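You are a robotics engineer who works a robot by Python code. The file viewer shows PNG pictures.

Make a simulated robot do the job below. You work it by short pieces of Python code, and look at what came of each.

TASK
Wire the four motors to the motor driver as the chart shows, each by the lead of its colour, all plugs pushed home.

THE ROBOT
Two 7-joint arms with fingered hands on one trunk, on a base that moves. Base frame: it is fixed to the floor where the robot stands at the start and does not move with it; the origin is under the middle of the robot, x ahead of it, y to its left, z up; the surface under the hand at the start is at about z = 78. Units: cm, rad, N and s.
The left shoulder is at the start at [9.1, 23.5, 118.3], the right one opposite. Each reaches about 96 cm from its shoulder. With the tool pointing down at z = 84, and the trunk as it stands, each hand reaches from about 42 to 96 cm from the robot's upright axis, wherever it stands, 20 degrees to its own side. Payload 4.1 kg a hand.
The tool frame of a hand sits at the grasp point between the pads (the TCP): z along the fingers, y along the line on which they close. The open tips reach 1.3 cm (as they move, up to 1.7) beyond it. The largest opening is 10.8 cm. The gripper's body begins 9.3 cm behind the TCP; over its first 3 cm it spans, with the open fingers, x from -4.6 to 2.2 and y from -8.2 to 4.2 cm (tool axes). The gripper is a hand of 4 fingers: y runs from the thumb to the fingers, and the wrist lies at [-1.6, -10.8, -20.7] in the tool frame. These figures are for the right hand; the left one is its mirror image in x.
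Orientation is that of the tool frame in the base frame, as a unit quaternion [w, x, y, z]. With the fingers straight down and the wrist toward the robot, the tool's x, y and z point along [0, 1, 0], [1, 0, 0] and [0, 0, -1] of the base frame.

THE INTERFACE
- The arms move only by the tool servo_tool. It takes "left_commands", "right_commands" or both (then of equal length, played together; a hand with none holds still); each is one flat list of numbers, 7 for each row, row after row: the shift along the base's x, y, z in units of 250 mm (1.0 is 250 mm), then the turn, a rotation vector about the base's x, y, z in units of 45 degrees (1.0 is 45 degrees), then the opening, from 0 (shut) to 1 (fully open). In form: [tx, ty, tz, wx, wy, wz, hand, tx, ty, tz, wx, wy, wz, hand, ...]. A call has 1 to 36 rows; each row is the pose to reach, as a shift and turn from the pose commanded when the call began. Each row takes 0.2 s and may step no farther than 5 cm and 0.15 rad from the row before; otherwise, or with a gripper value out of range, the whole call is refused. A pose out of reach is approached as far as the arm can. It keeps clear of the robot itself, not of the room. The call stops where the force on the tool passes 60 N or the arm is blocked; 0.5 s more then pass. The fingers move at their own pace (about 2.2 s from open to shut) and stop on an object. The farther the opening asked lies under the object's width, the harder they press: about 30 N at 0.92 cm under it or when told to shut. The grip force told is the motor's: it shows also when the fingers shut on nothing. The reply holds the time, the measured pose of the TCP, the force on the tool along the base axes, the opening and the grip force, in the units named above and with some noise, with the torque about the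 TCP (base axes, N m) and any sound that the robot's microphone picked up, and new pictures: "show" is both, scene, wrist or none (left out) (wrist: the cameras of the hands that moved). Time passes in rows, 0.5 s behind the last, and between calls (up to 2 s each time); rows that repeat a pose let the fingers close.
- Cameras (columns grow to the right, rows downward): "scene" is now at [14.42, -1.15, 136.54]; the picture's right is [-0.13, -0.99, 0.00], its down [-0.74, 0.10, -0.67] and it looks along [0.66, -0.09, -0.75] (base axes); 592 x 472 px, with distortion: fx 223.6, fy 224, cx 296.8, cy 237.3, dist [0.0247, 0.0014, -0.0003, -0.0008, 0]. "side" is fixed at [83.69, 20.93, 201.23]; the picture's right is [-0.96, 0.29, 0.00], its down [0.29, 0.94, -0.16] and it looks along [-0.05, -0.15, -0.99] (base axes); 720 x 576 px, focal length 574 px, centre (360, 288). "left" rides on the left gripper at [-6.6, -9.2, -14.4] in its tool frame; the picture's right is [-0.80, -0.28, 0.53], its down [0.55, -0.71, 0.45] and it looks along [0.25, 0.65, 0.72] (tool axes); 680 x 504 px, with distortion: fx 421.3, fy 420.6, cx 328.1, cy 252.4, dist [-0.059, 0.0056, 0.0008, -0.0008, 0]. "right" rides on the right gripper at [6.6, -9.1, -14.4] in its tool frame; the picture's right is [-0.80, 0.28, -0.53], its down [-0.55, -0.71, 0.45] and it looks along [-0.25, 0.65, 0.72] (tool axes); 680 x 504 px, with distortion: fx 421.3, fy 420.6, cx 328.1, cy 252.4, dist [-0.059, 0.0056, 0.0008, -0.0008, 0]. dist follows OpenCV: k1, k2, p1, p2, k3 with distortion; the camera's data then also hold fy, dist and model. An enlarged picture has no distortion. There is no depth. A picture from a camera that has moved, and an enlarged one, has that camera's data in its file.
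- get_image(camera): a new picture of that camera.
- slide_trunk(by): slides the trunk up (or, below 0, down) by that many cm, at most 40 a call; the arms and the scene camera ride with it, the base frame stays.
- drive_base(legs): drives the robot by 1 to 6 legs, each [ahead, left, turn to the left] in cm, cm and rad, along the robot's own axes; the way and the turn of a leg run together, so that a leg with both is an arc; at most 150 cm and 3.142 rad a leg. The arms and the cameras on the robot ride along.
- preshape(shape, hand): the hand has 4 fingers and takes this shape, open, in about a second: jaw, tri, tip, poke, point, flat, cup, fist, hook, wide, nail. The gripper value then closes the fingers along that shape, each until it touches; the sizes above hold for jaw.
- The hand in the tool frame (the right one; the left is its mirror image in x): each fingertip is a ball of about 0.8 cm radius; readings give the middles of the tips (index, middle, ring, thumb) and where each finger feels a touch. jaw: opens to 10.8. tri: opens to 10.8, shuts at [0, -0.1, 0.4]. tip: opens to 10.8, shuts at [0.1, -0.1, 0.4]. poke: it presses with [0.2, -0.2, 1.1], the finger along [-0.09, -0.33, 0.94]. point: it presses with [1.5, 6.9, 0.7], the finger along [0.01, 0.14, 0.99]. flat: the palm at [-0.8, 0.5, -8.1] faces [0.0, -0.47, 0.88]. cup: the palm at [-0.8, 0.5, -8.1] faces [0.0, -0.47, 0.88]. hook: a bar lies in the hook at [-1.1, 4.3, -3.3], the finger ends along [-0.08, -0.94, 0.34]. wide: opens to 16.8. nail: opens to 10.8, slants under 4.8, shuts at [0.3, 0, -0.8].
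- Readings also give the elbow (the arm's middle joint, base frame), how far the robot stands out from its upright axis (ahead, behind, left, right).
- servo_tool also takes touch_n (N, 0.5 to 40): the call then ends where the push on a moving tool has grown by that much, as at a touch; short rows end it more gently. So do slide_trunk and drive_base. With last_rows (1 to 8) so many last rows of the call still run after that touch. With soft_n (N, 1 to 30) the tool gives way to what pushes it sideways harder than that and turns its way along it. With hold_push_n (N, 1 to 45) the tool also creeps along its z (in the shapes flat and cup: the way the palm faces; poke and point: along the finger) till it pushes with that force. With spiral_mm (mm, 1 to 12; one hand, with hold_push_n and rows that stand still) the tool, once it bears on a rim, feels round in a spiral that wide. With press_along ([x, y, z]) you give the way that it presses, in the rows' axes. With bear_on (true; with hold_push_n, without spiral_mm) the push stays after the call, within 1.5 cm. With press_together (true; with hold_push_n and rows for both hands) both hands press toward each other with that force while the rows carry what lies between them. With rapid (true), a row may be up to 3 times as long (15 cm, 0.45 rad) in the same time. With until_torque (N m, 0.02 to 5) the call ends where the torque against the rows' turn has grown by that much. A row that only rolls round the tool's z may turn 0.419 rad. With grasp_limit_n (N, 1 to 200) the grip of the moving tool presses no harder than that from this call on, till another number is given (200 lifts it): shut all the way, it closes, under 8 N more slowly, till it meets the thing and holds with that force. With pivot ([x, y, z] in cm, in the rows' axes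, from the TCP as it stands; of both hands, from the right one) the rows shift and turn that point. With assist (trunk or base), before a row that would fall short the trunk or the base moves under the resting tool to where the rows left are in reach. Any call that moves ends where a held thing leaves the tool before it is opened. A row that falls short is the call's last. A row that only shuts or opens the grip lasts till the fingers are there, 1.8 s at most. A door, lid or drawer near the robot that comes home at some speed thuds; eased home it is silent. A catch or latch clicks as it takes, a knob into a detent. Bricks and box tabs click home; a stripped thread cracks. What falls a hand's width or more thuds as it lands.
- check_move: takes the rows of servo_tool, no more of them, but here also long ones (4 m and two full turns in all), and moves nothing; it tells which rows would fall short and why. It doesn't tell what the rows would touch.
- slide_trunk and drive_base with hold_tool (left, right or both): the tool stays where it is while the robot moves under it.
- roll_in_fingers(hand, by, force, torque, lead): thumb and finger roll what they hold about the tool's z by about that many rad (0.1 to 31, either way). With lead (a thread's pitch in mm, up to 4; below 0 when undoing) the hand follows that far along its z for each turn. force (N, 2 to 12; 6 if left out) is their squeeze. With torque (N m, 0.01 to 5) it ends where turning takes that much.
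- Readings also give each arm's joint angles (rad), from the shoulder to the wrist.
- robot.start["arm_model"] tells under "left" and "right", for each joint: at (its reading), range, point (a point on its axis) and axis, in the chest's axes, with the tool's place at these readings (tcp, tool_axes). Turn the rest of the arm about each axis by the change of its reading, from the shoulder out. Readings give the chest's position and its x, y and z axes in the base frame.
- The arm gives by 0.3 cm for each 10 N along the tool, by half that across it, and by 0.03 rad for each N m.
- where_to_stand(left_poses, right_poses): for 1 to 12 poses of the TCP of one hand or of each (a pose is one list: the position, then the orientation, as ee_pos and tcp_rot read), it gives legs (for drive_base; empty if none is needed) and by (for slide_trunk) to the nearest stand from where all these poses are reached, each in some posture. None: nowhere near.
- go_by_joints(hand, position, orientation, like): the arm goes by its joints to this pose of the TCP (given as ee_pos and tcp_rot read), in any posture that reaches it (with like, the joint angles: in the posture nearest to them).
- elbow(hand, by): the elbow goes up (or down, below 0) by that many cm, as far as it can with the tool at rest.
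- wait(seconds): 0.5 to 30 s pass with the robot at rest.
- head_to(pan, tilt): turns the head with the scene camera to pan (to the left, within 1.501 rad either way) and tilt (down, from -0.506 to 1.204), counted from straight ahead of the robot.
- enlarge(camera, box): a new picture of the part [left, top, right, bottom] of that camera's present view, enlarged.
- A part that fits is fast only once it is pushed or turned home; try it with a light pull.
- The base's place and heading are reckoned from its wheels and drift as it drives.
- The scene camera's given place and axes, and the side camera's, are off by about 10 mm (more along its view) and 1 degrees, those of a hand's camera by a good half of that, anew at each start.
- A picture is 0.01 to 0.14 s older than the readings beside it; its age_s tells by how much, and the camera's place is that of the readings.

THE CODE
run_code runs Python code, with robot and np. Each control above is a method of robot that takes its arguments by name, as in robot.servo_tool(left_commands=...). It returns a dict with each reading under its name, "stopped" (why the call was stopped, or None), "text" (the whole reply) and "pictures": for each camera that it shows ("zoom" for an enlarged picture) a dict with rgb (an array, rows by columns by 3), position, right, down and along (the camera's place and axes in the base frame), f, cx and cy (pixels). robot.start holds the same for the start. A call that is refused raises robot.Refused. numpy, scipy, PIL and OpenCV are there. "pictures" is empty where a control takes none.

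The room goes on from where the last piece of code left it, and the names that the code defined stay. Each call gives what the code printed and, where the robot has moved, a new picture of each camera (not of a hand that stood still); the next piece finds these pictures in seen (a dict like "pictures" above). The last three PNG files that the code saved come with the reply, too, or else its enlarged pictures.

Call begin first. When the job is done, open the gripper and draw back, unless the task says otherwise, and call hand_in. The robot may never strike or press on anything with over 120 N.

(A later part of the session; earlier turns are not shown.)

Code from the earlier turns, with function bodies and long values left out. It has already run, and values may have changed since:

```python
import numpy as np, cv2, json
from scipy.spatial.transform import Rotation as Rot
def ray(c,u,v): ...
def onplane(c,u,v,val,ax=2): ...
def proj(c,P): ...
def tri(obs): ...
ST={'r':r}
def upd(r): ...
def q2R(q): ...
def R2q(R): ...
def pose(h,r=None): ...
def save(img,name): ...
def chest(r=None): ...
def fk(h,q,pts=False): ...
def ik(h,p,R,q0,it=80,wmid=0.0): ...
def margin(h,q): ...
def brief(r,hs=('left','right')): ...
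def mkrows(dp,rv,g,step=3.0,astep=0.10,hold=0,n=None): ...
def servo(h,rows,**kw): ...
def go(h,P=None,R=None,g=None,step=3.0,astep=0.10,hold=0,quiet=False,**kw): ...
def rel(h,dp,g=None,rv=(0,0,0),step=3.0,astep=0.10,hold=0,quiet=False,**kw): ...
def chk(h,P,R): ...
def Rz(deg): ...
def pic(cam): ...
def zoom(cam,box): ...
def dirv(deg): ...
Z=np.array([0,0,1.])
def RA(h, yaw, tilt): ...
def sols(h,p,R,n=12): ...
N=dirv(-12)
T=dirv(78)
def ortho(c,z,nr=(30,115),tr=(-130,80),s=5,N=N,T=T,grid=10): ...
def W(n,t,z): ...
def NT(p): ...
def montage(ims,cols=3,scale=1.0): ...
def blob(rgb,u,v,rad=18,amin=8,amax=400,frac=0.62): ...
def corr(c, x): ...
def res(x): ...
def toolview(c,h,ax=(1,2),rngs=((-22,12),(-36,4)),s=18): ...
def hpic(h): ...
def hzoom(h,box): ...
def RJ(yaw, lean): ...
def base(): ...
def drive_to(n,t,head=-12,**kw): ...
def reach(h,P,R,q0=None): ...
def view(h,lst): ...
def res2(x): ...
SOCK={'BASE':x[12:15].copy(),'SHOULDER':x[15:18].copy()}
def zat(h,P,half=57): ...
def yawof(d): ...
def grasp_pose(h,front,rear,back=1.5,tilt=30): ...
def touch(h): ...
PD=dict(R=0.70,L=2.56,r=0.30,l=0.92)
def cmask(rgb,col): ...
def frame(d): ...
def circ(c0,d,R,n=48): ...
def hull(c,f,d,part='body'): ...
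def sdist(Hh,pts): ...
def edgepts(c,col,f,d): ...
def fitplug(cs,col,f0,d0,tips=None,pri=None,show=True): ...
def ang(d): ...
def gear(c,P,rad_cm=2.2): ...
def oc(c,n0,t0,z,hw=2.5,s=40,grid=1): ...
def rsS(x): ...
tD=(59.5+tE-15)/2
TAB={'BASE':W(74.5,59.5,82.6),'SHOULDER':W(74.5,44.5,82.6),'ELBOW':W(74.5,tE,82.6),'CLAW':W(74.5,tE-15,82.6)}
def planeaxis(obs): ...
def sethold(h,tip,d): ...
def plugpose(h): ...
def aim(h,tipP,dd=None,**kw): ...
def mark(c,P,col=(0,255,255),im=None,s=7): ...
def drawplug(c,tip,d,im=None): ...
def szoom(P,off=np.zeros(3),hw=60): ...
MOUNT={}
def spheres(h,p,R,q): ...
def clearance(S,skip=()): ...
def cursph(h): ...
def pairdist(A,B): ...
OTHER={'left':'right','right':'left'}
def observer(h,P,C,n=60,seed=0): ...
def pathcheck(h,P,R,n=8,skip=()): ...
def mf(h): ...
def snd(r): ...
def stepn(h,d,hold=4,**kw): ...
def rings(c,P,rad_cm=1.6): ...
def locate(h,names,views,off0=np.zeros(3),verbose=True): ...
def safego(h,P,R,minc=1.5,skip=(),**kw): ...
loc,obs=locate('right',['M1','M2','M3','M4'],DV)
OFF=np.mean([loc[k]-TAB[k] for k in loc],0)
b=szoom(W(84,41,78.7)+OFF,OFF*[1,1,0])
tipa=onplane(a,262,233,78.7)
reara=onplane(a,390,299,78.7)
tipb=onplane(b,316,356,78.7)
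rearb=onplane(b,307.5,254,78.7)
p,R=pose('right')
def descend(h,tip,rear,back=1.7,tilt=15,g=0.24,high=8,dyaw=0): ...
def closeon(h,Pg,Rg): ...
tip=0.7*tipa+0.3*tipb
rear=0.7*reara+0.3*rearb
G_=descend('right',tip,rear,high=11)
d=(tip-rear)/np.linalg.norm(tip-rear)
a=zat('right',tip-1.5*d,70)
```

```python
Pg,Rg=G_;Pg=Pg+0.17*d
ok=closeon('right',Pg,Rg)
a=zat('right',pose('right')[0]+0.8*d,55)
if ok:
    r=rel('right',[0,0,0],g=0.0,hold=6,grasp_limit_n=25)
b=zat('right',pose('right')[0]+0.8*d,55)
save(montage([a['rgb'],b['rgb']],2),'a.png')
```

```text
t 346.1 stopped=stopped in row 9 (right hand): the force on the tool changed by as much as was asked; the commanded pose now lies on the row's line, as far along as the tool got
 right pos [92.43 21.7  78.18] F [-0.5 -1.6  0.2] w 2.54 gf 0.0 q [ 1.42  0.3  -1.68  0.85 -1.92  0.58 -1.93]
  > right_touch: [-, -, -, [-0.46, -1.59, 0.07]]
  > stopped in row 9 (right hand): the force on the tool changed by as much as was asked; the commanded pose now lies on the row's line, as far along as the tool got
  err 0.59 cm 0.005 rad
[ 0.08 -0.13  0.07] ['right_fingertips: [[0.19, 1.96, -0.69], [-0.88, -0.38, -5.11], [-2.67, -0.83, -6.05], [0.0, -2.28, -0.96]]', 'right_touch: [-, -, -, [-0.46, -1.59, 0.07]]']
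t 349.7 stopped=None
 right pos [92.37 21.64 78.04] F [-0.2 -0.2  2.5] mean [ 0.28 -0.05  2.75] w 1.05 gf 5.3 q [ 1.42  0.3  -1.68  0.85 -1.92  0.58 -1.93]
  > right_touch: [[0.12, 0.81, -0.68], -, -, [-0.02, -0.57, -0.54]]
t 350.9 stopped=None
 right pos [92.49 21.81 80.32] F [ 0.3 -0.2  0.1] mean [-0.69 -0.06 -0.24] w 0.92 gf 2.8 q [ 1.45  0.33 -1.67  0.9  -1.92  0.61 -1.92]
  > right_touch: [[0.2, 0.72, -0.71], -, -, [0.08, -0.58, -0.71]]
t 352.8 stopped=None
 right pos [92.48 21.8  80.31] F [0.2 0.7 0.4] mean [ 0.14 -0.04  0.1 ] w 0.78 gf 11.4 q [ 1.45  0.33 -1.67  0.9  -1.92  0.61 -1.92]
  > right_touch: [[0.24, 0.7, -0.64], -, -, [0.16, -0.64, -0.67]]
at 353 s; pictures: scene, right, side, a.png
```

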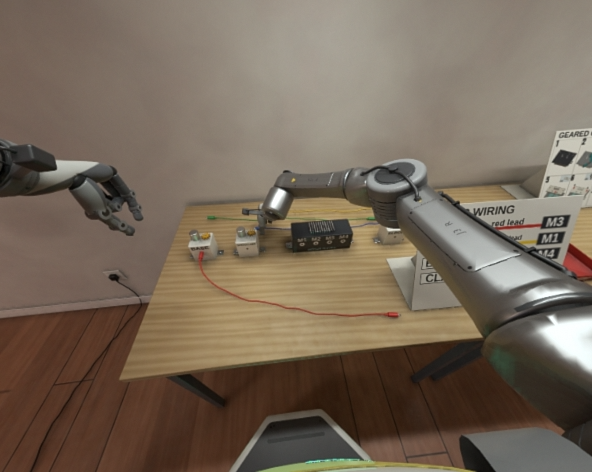

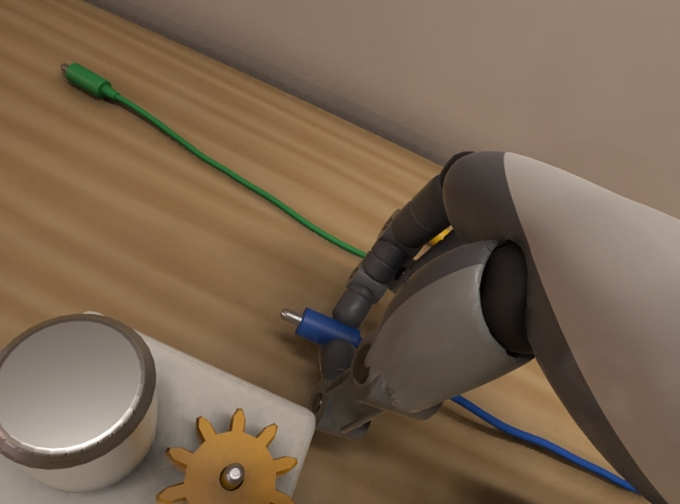

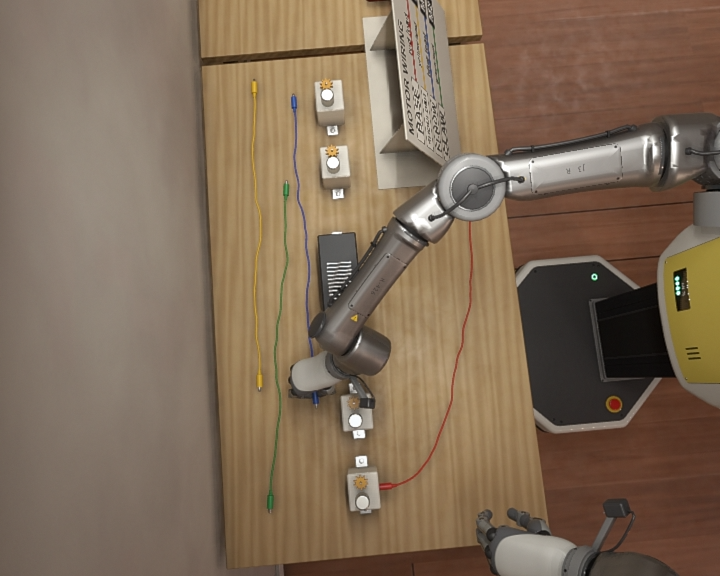

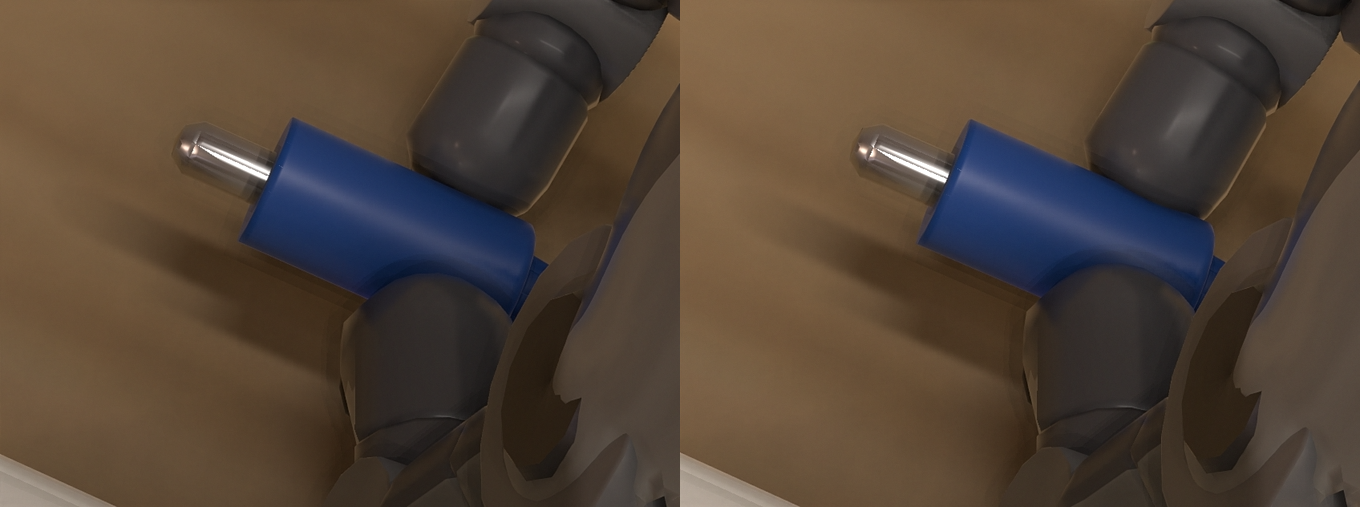

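```python
r=go('right',W(87,37,92),None,step=1.2,quiet=True)
for (n,t,z,yaw) in [(82,26,101,72),(70,16,101,50),(62,12,93,15),(63,11.2,84,-12)]:
    if r['stopped']: break
    r=safego('right',W(n,t,z),RA('right',yaw,15),step=1.3,astep=0.06,quiet=True)
    print(NT(np.array(r['right_elbow'])),np.array(r['right_joint angles']),r['right_gripper_width'],r['right_grip_force'])
r=upd(robot.wait(seconds=0.5))
p,R=pose('right');a=zat('right',p+1.2*N,50);b=szoom(p+3*N,OFF)
save(montage([a['rgb'],b['rgb']],2),'a.png')
```

```text
[ 52.    -6.16 130.09] [ 1.7   0.86 -1.62  1.48 -1.83  0.86 -1.79] 0.89 11.0
[ 46.03 -13.65 133.76] [ 1.77  1.13 -1.68  2.   -2.03  1.17 -1.16] 0.83 11.1
[ 49.99 -10.47 128.99] [ 1.66  0.98 -1.73  2.16 -2.07  1.62 -0.38] 0.88 11.3
[ 53.12  -6.26 120.97] [ 1.49  0.8  -1.75  1.88 -1.98  1.71 -0.04] 0.77 11.2
at 368 s; pictures: scene, right, side, a.png
```

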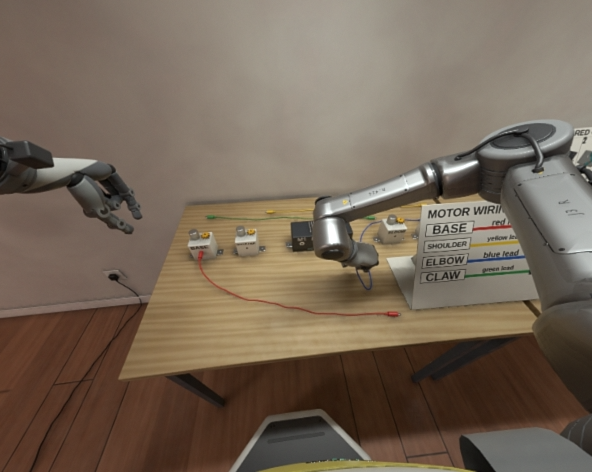

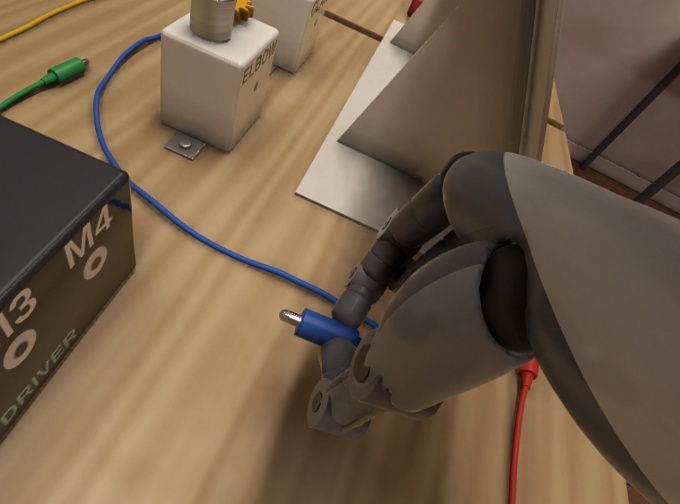

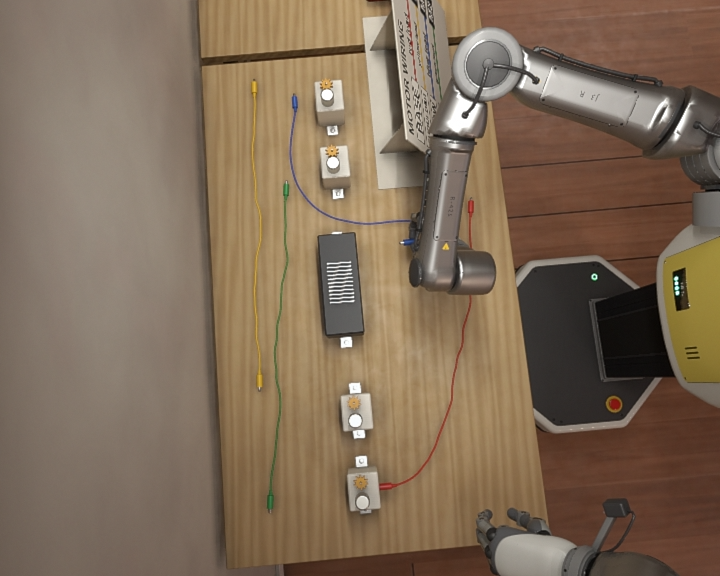

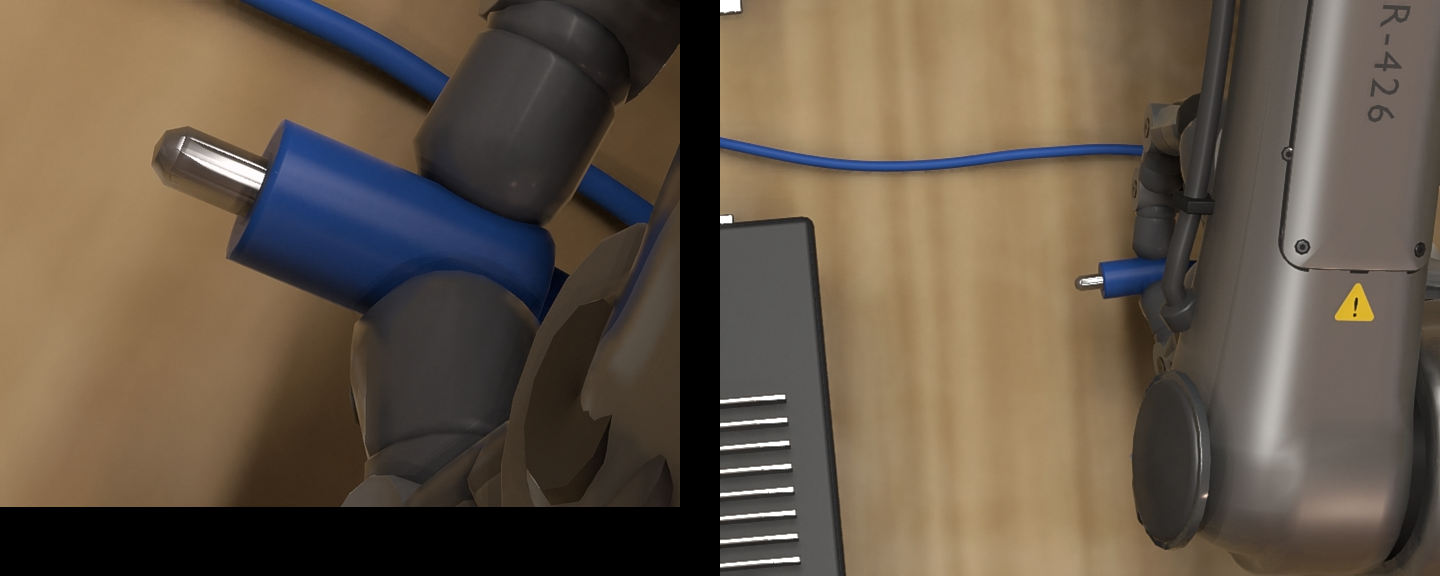

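```python
def pinch(h):
    l=[l for l in ST['r']['text'].split('\n') if l.startswith(h+'_touch')][0].split(':',1)[1].replace('-,','None,').replace('-]','None]')
    v=[x for x in eval(l) if x is not None];return np.mean(v,0)
def estimate(h,obs_tip,obs_axis):
    p,R=pose(h);tip,e=tri(obs_tip);d=planeaxis(obs_axis)
    print('tip',NT(tip),e,'tool',R.T@(tip-p),ang(d))
    pc=pinch(h);d2=tip-(p+R@pc);print('pinch',pc,'dist %.2f'%np.linalg.norm(d2),ang(d2/np.linalg.norm(d2)))
    return tip,d
tip,d=estimate('right',[(a,160,153),(b,355,283.5)],[(a,(160,153),(390,245)),(b,(355,283.5),(420,276))])
H=SOCK['M4']
for C in(W(62,50,93),W(60,48,97)):
    Po,Ro=observer('left',H-2*N,C);print(pathcheck('left',Po,Ro))
```

```text
tip [66.05 10.9  84.11] [0.1 0.1] tool [3.01 0.17 0.85] (yaw -10.9 pitch -2.3)
pinch [ 0.21 -0.03 -0.73] dist 3.22 (yaw -15.6 pitch -14.4)
clear 1.0 margin 0.50 [72.73 35.94 91.68] [ 1.23  0.88 -1.66  1.35 -2.36 -0.81 -2.2 ]
{'table': 2.59, 'row': -0.95, 'wall': 31.45, 'chart': 37.5, 'arm': 14.06, 'margin': 0.0, '-err': -1.38}
clear 4.8 margin 0.55 [69.46 33.29 94.06] [ 1.36  0.89 -1.77  1.48 -2.32 -0.74 -2.13]
{'table': 2.14, 'row': 3.75, 'wall': 33.89, 'chart': 34.37, 'arm': 9.7, 'margin': 0.0, '-err': -1.13}
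at 368 s; pictures: none, as the robot has not moved
```

```python
def observer(h,P,C,n=150,seed=0,jit=2.0):
    rg=np.random.default_rng(seed);best=[];c,Cm=chest();OS=cursph(OTHER[h]);q0=np.array(ST['r'][h+'_joint angles']);sg=1 if h=='right' else -1
    k=0
    for i in range(6000):
        R=RA(h,-12+sg*rg.uniform(50,150),rg.uniform(-10,75))@Rot.from_euler('x',rg.uniform(-25,25),degrees=True).as_matrix()
        Cc=C+rg.uniform(-jit,jit,3);X=(R@MOUNT[h][1]).T@(P-Cc);u,v=328+421*X[0]/X[2],252+421*X[1]/X[2]
        if X[2]<0 or not(60<v<440 and(400<u<620 if h=='left' else 60<u<260)): continue
        p=Cc-R@MOUNT[h][0];q,e=ik(h,Cm.T@(p-c),Cm.T@R,q0,it=25);k+=1
        if k>n: break
        if e>3e-3 or q[5]<0.25: continue
        S=spheres(h,p,R,q);cl=min(min(clearance(S).values()),pairdist(S,OS)-2)
        best.append((min(cl,6)/6+min(margin(h,q).min(),0.4)/0.4-0.1*np.abs(q-q0).max(),cl,margin(h,q).min(),p,R,q))
    best.sort(key=lambda b:-b[0])
    for b in best[:6]:
        o=pathcheck(h,b[3],b[4])
        if o['-err']>-0.01: print('clear %.1f margin %.2f'%(b[1],b[2]),NT(b[3]),b[5],o);return b[3],b[4]
    print('none',len(best))
res_=observer('left',H-2*N,W(62,50,98))
```

```text
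clear 2.9 margin 0.23 [63.7  39.41 84.61] [ 0.79  0.97 -1.14  1.63 -1.21  0.55 -2.77] {'table': 4.83, 'row': 2.91, 'wall': 37.91, 'chart': 40.68, 'arm': 18.31, 'margin': 0.25, '-err': -0.0}
at 368 s; pictures: none, as the robot has not moved
```

```python
Po,Ro=res_
r=safego('left',Po+1.5*Z-1.0*N,Ro,step=2,hold=1,quiet=True)
p,R=pose('right');sethold('right',p+R@np.array([3.08,-0.05,0.4]),R@np.array([np.cos(np.radians(20)),0,np.sin(np.radians(20))]))
r=aim('right',H-4.5*N,N,step=0.7,astep=0.03,hold=3)
def both(h,H,half=50,side=True):
    tp,dp=plugpose(h)
    a=zat(h,(tp+H)/2-0.8*N,max(half,(H-tp)@N*11+22));b=zat(OTHER[h],(tp+H)/2-0.8*N,42)
    ims=[mark(a,H,im=drawplug(a,tp,dp)),mark(b,H,im=drawplug(b,tp,dp))]
    return a,b,ims
a,b,ims=both('right',H);save(montage([a['rgb'],b['rgb']]+ims,2),'a.png')
```

```text
t 375.3 stopped=None
 right pos [68.37 -3.03 81.65] F [ 0.8  0.1 -0.1] mean [ 0.36 -0.15  0.04] w 0.75 gf 10.7 q [ 1.45  0.75 -1.76  1.75 -2.08  1.65 -0.05]
  > right_touch: [[0.19, 0.55, -0.57], -, -, [0.14, -0.66, -0.74]]
  err 0.24 cm 0.005 rad
at 375 s; pictures: scene, right, left, side, a.png
```

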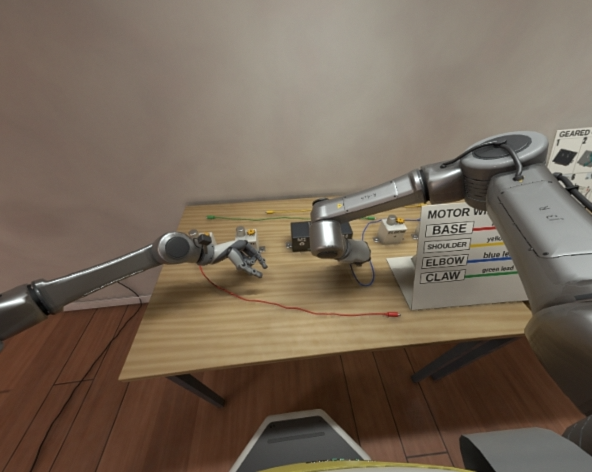

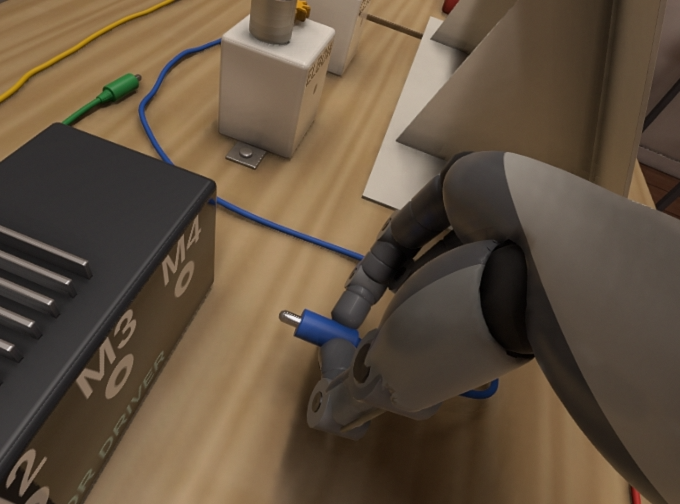

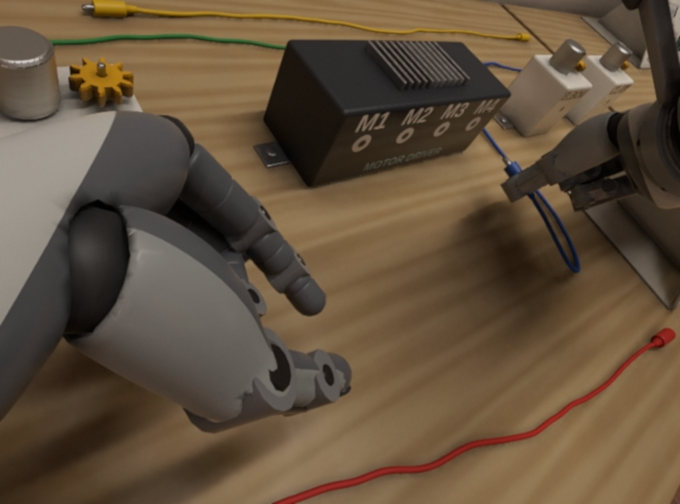

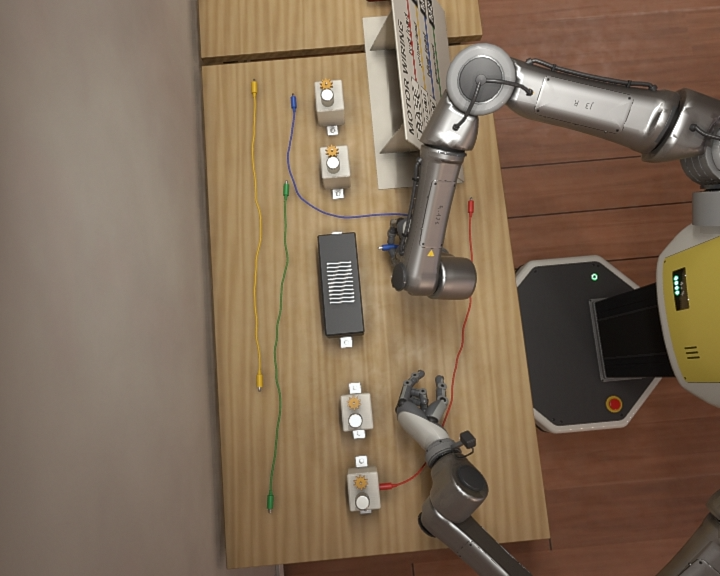

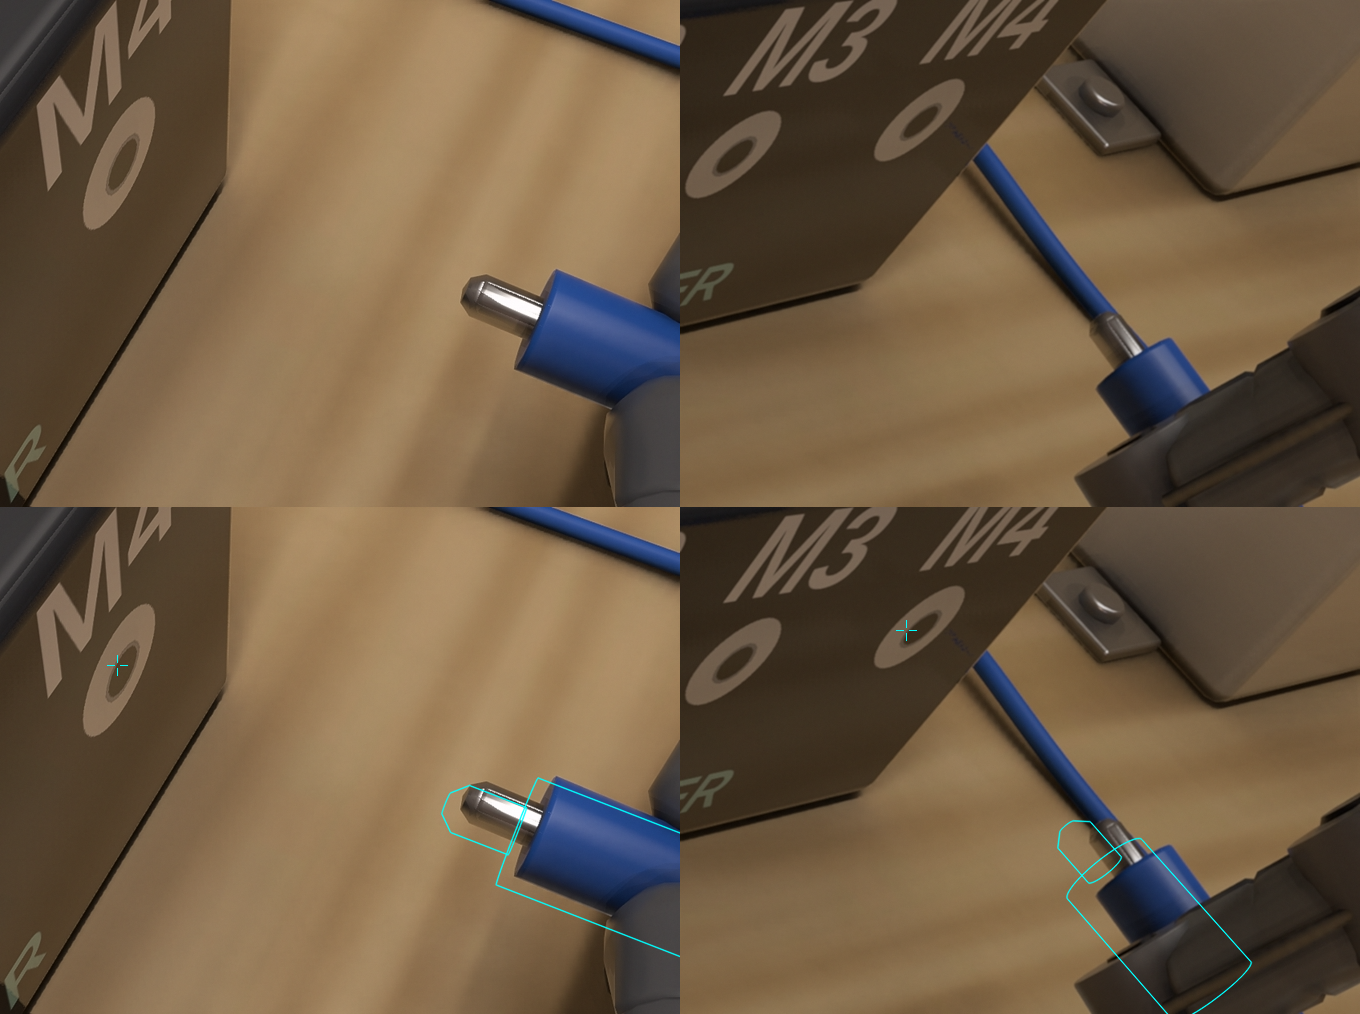

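```python
def pair(h,a,b,hole,tipuv,ax):
    Hh,e=tri([(a,*hole[0]),(b,*hole[1])]);tip,e2=tri([(a,*tipuv[0]),(b,*tipuv[1])])
    d=planeaxis([(a,*ax[0]),(b,*ax[1])]);p,R=pose(h)
    print('hole',NT(Hh),e,'tip',NT(tip),e2,'tip-hole',NT(tip-Hh),'tool',R.T@(tip-p),ang(d))
    try:
        pc=pinch(h);d2=tip-(p+R@pc);print('pinch',pc,'dist %.2f'%np.linalg.norm(d2),ang(d2/np.linalg.norm(d2)))
    except Exception as ex: print(ex)
    return Hh,tip,d
Hh,tip,d=pair('right',a,b,[(119,163),(240,120)],[(464,291),(419,321)],[((464,291),(630,357)),((419,321),(487.5,413.5))])
```

```text
hole [74.62 11.47 82.76] [0.04 0.04] tip [70.24 11.31 82.67] [0.1 0.1] tip-hole [-4.38 -0.16 -0.09] tool [ 2.92 -0.06 -0.03] (yaw -8.4 pitch 6.8)
pinch [ 0.17 -0.05 -0.66] dist 2.83 (yaw -12.0 pitch 7.0)
at 375 s; pictures: none, as the robot has not moved
```

```python
def dvec(yaw,pitch): return np.cos(np.radians(pitch))*dirv(yaw)+np.sin(np.radians(pitch))*Z
sethold('right',tip,dvec(-10.7,6.5));H=Hh
r=aim('right',H-1.0*N,N,step=0.5,astep=0.03,hold=3,touch_n=4)
print(NT(plugpose('right')[0]-H),ang(plugpose('right')[1]))
a,b,ims=both('right',H);save(montage([a['rgb'],b['rgb']]+ims,2),'a.png')
```

```text
t 377.8 stopped=None
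 right pos [71.62 -3.36 82.1 ] F [0.4 0.2 0. ] mean [-0.14 -0.06  0.1 ] w 0.75 gf 10.9 q [ 1.46  0.72 -1.73  1.57 -1.98  1.63 -0.26]
  > right_touch: [[0.18, 0.6, -0.64], -, -, [0.04, -0.65, -0.69]]
  err 0.14 cm 0.009 rad
[-1.04  0.14  0.06] (yaw -11.7 pitch 0.3)
at 378 s; pictures: scene, right, side, a.png
```

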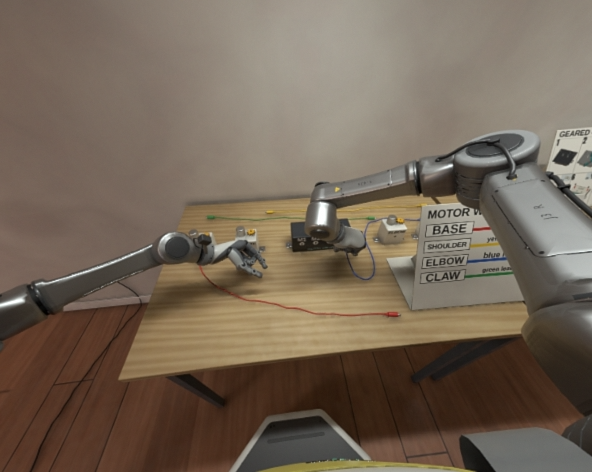

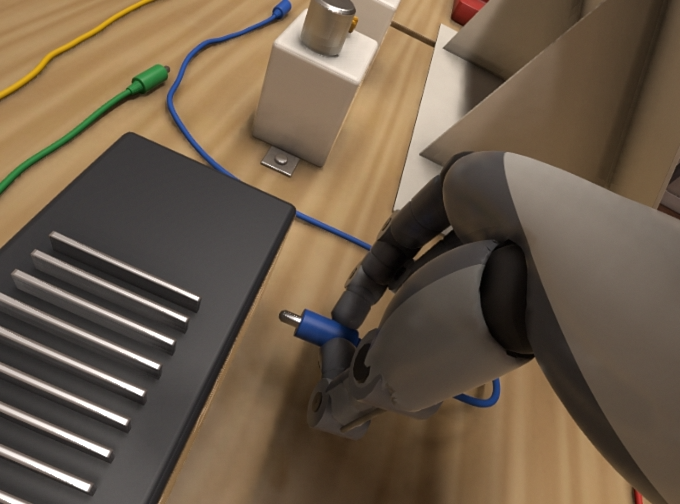

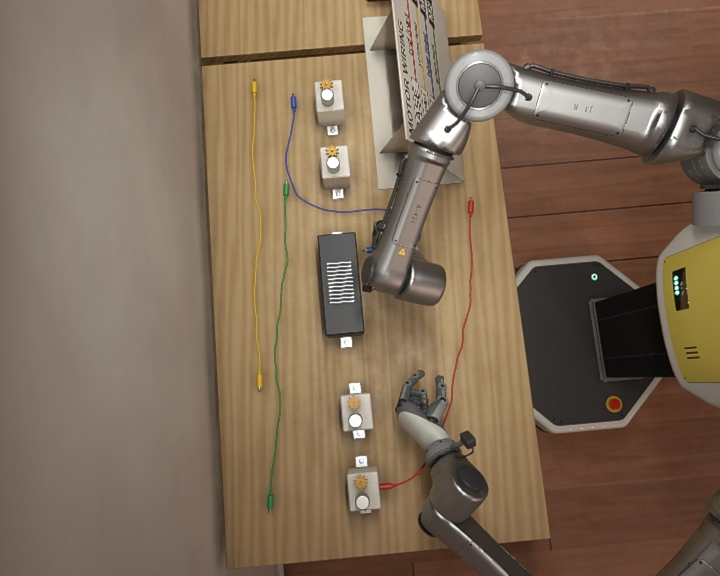

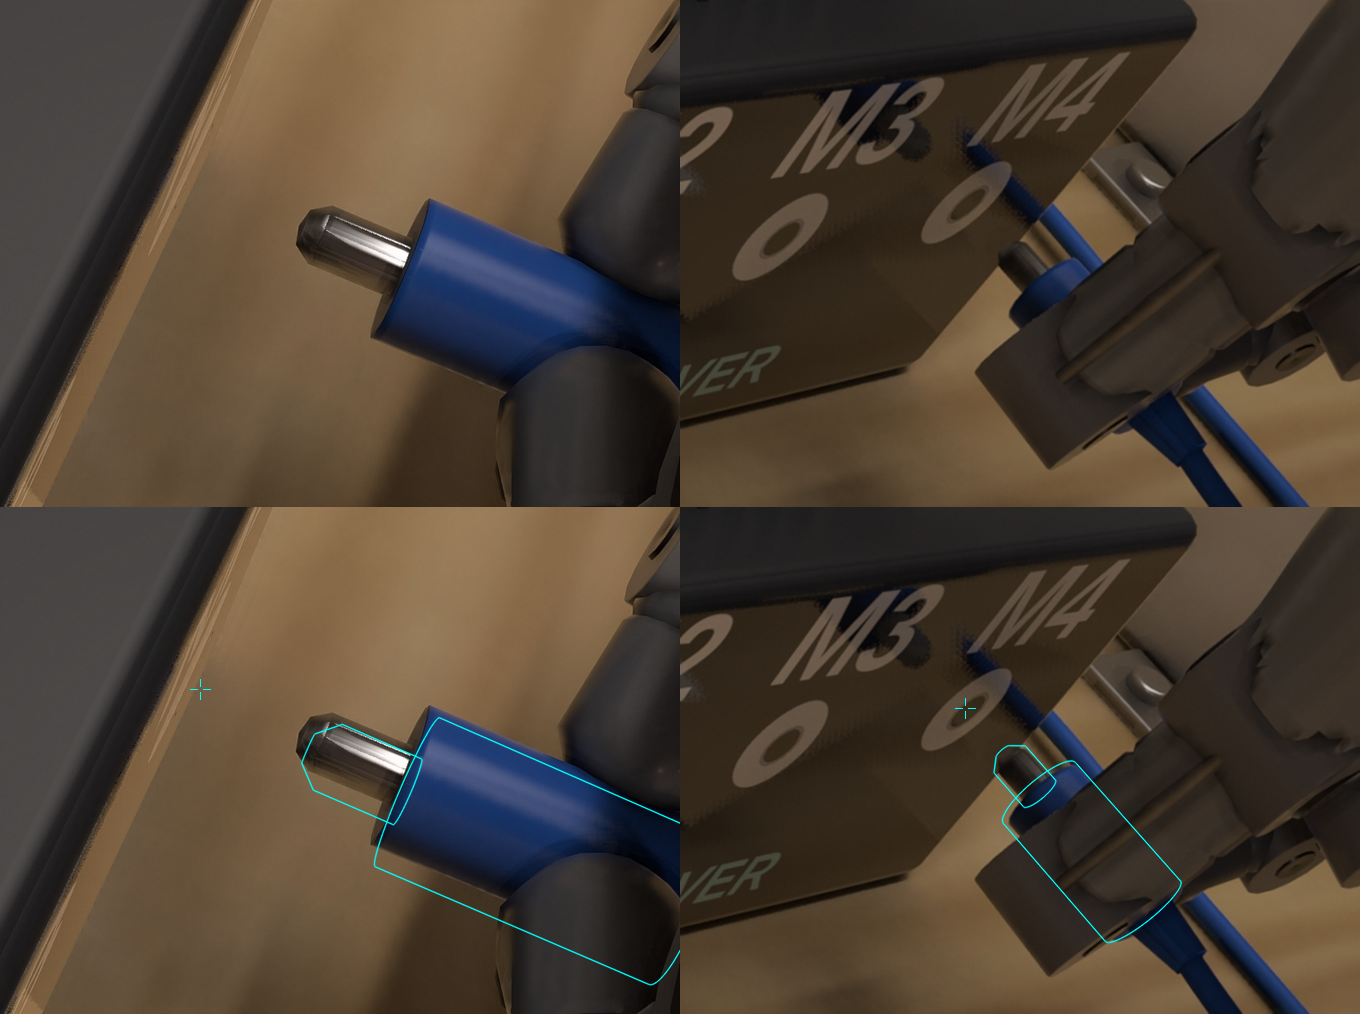

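```python
def toolfrom(h,c):
    M=np.stack([c['right'],c['down'],c['along']],1);R=M@MOUNT[h][1].T;return c['position']-R@MOUNT[h][0],R
tip,e=tri([(a,300,228),(b,324,249)]);print(NT(tip-H),e,NT(toolfrom('right',a)[0]-pose('right')[0]))
print('own-ray miss',NT(onplane(a,300,228,H[2])-H))
dlt=H-tip;dlt-=N*(dlt@N)
r=rel('right',dlt+0.5*N,step=0.25,hold=2,touch_n=3)
if not r['stopped']: r=rel('right',0.9*N,step=0.1,touch_n=3)
a,b,ims=both('right',H);save(montage([a['rgb'],b['rgb']],2),'a.png');print(NT(plugpose('right')[0]-H))
```

```text
[-0.98 -0.08 -0.12] [0.04 0.04] [ 0.01 -0.18  0.06]
own-ray miss [-0.94  0.02  0.  ]
t 379.3 stopped=None
 right pos [72.14 -3.61 82.26] F [0.1 0.5 0.5] mean [ 0.04  0.31 -0.23] w 0.75 gf 11.1 q [ 1.47  0.72 -1.73  1.55 -1.98  1.62 -0.27]
  > right_touch: [[0.19, 0.6, -0.56], -, -, [0.16, -0.68, -0.74]]
t 381.8 stopped=stopped in row 9 (right hand): the force on the tool changed by as much as was asked; the commanded pose now lies on the row's line, as far along as the tool got
 right pos [72.87 -3.73 82.21] F [-0.7 -1.  -0.3] w 0.75 gf 23.1 q [ 1.47  0.71 -1.73  1.52 -1.98  1.62 -0.29]
  > right_touch: [[0.33, 0.65, -0.63], -, -, [0.12, -0.48, -0.67]]
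  > stopped in row 9 (right hand): the force on the tool changed by as much as was asked; the commanded pose now lies on the row's line, as far along as the tool got
[0.26 0.04 0.17]
at 382 s; pictures: scene, right, side, a.png
```

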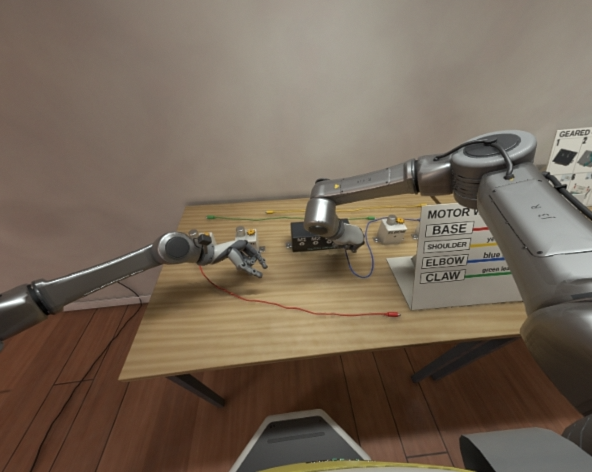

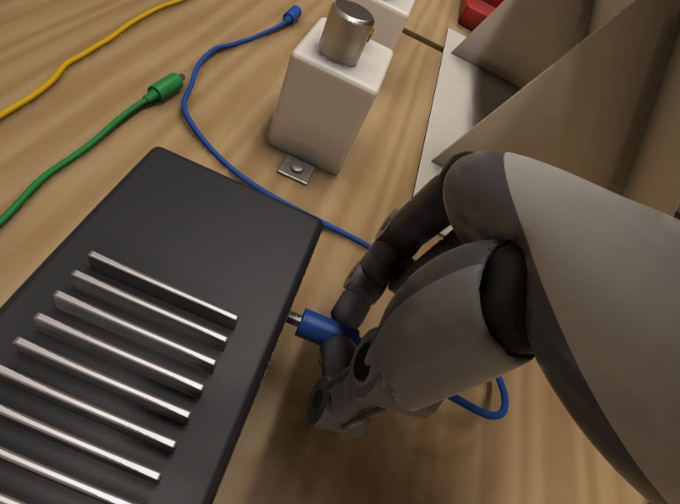

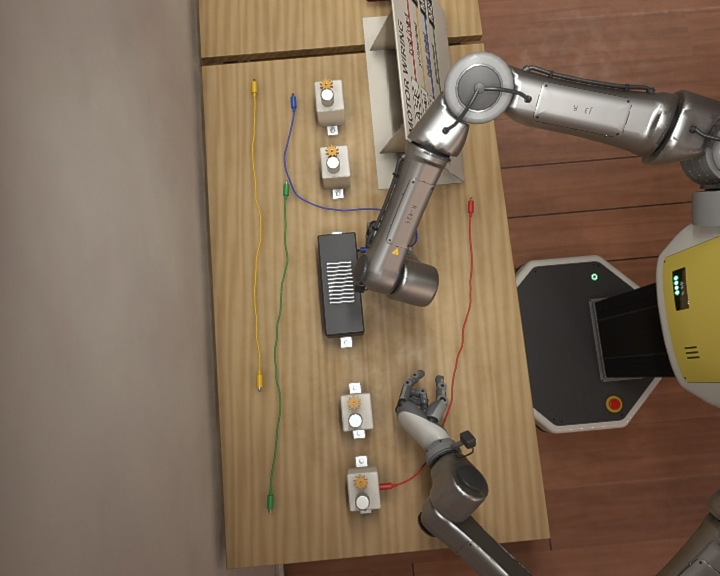

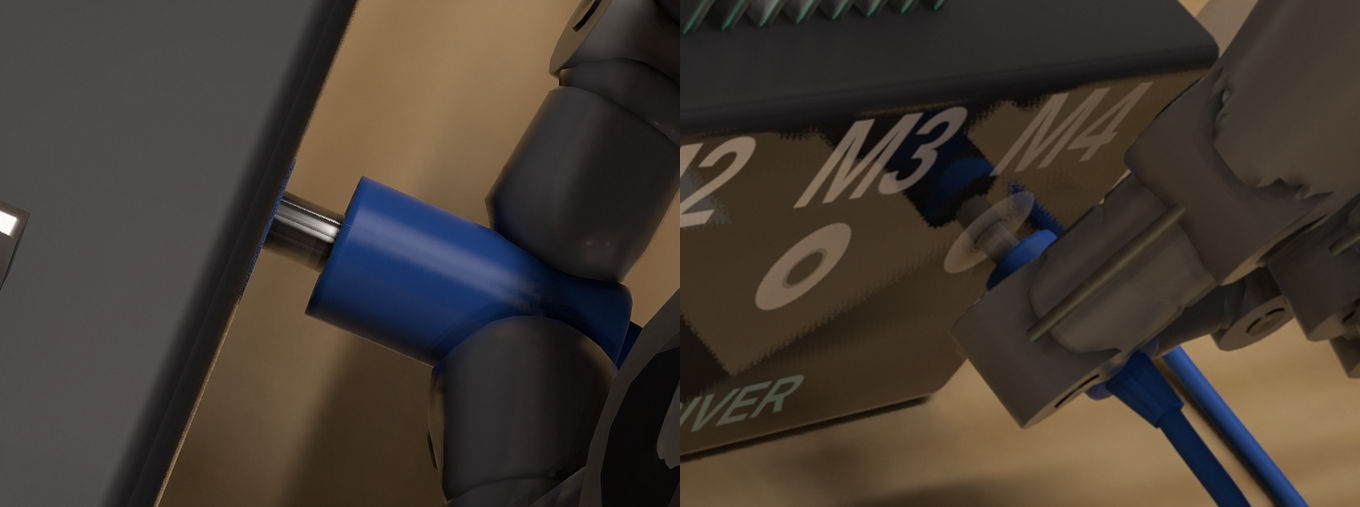

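```python
def pushin(h,maxsteps=16,fmax=18,step=0.14):
    snapped=False;n0=pose(h)[0]@N;F=np.zeros(3);after=0
    for i in range(maxsteps):
        lat=np.clip(0.025*F[1:],-0.06,0.06)*(np.abs(F[1:])>0.7)
        r=stepn(h,step*N+lat[0]*T+lat[1]*Z,hold=3);F=mf(h)
        if snd(r): snapped=True
        if r['stopped']: break
        if snapped:
            after+=1
            if (F[0]<-13 and after>=2) or after>=5: break
        elif F[0]<-fmax: break
    print('snapped',snapped,'travel %.2f'%(pose(h)[0]@N-n0));return snapped
ok=pushin('right')
a,b,ims=both('right',H);save(montage([a['rgb'],b['rgb']],2),'a.png')
```

```text
[72.07 11.51 82.23] F [-2.98 -1.38 -0.17] w 0.66 gf 25.4 right_touch: [[0.29, 0.66, -0.75], -, -, [0.14, -0.49, -0.66]] []
[72.14 11.48 82.17] F [-3.89 -1.12 -0.1 ] w 0.66 gf 24.4 right_touch: [[0.27, 0.58, -0.66], -, -, [0.19, -0.57, -0.7]] []
[72.25 11.43 82.27] F [-6.44 -0.72  0.21] w 0.72 gf 25.1 right_touch: [[0.3, 0.6, -0.65], -, -, [0.24, -0.51, -0.56]] []
[72.29 11.45 82.12] F [-8.34 -0.62  0.22] w 0.73 gf 25.0 right_touch: [[0.28, 0.58, -0.71], -, -, [0.21, -0.48, -0.59]] []
[72.36 11.44 82.14] F [-10.19  -1.06   0.44] w 0.73 gf 25.2 right_touch: [[0.32, 0.58, -0.73], -, -, [0.15, -0.46, -0.6]] []
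[72.71 11.45 82.24] F [-8.86 -0.1  -0.07] w 0.73 gf 24.7 right_touch: [[0.33, 0.55, -0.78], -, -, [0.19, -0.41, -0.6]] []
[72.83 11.54 82.34] F [-9.71 -0.21 -0.15] w 0.66 gf 24.7 right_touch: [[0.23, 0.67, -0.72], -, -, [0.24, -0.5, -0.51]] ['heard: snap']
[72.85 11.53 82.34] F [-11.99   0.54  -0.32] w 0.65 gf 25.3 right_touch: [[0.19, 0.62, -0.72], -, -, [0.22, -0.56, -0.6]] []
[72.88 11.51 82.32] F [-14.62   0.75  -0.19] w 0.65 gf 25.2 right_touch: [[0.23, 0.57, -0.79], -, -, [0.22, -0.48, -0.58]] []
snapped True travel 0.83
at 394 s; pictures: scene, right, side, a.png
```

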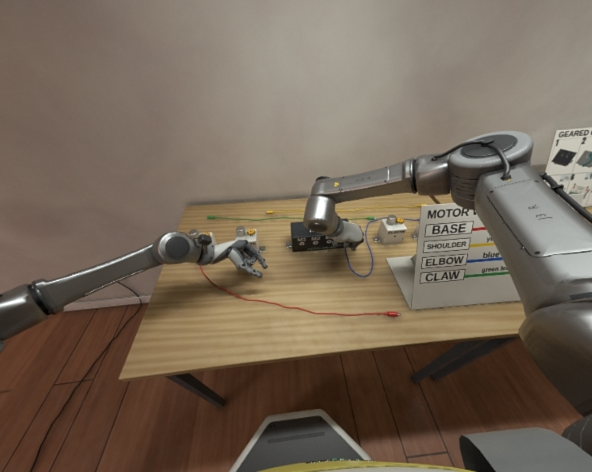

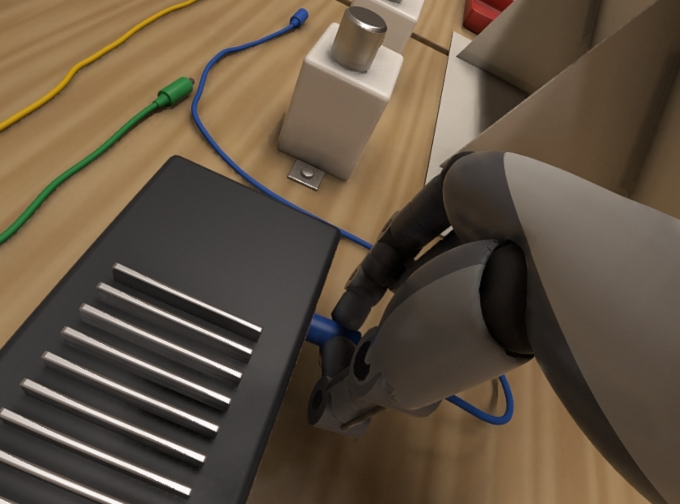

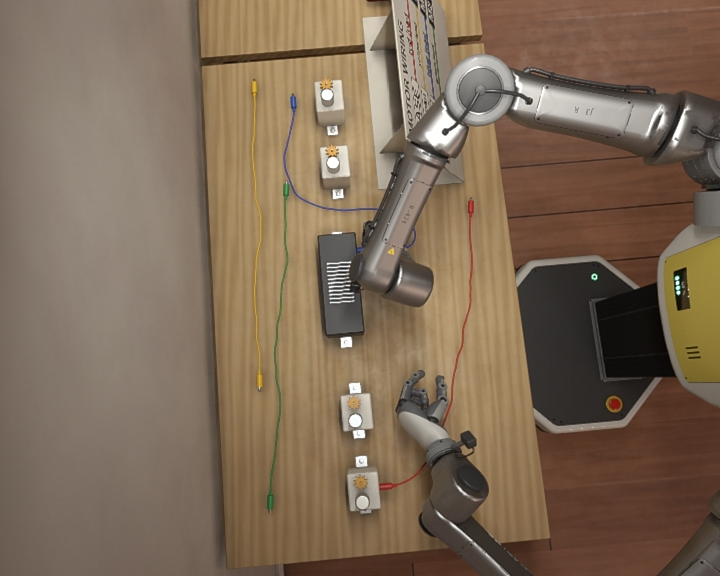

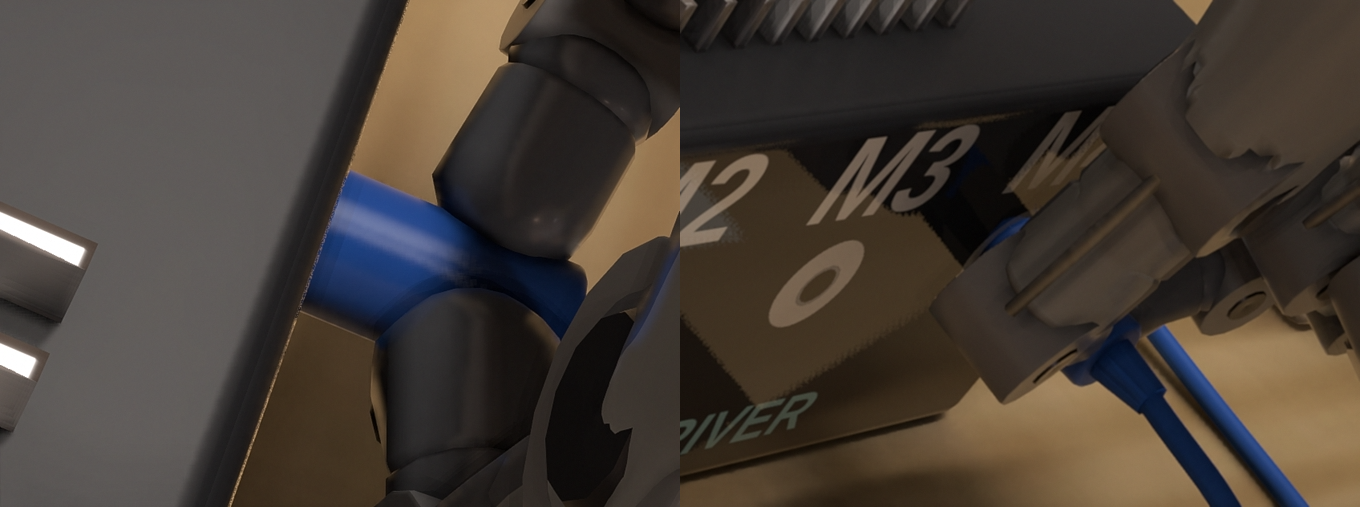

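```python
def release(h,g=0.22,up=None):
    for i in range(10):
        fz=mf(h)[0]
        if fz>1.0: break
        r=stepn(h,-(0.22 if fz<-7 else 0.1)*N,hold=3)
    r=stepn(h,0.06*N,hold=1)
    r=rel(h,[0,0,0],g=g,hold=4,quiet=True)
    r=rel(h,4*Z-1.0*N,step=0.7,touch_n=4,quiet=True)
    if not r['stopped']: r=rel(h,7*Z-5*N,step=2,quiet=True)
    print(snd(r))
release('right')
a=zat('left',H-1*N,42);b=zat('right',H-1*N,60)
save(montage([a['rgb'],b['rgb']],2),'a.png')
```

```text
[72.86 11.53 82.31] F [-10.14  -0.38  -0.46] w 0.66 gf 25.3 right_touch: [[0.28, 0.65, -0.64], -, -, [0.13, -0.52, -0.58]] []
[72.83 11.54 82.31] F [-5.04 -1.79 -0.46] w 0.6 gf 25.2 right_touch: [[0.16, 0.61, -0.73], -, -, [0.15, -0.48, -0.58]] []
[72.82 11.52 82.3 ] F [-3.67 -0.13 -0.47] w 0.64 gf 25.0 right_touch: [[0.2, 0.59, -0.74], -, -, [0.13, -0.55, -0.58]] []
[72.72 11.51 82.16] F [ 1.05 -0.3  -0.62] w 0.7 gf 11.2 right_touch: [[0.16, 0.61, -0.55], -, -, [0.15, -0.65, -0.58]] []
[72.72 11.51 82.17] F [ 1.66 -1.08 -0.9 ] w 0.68 gf 11.4 right_touch: [[0.23, 0.63, -0.58], -, -, [0.15, -0.52, -0.62]] []
[]
at 405 s; pictures: scene, right, side, a.png
```

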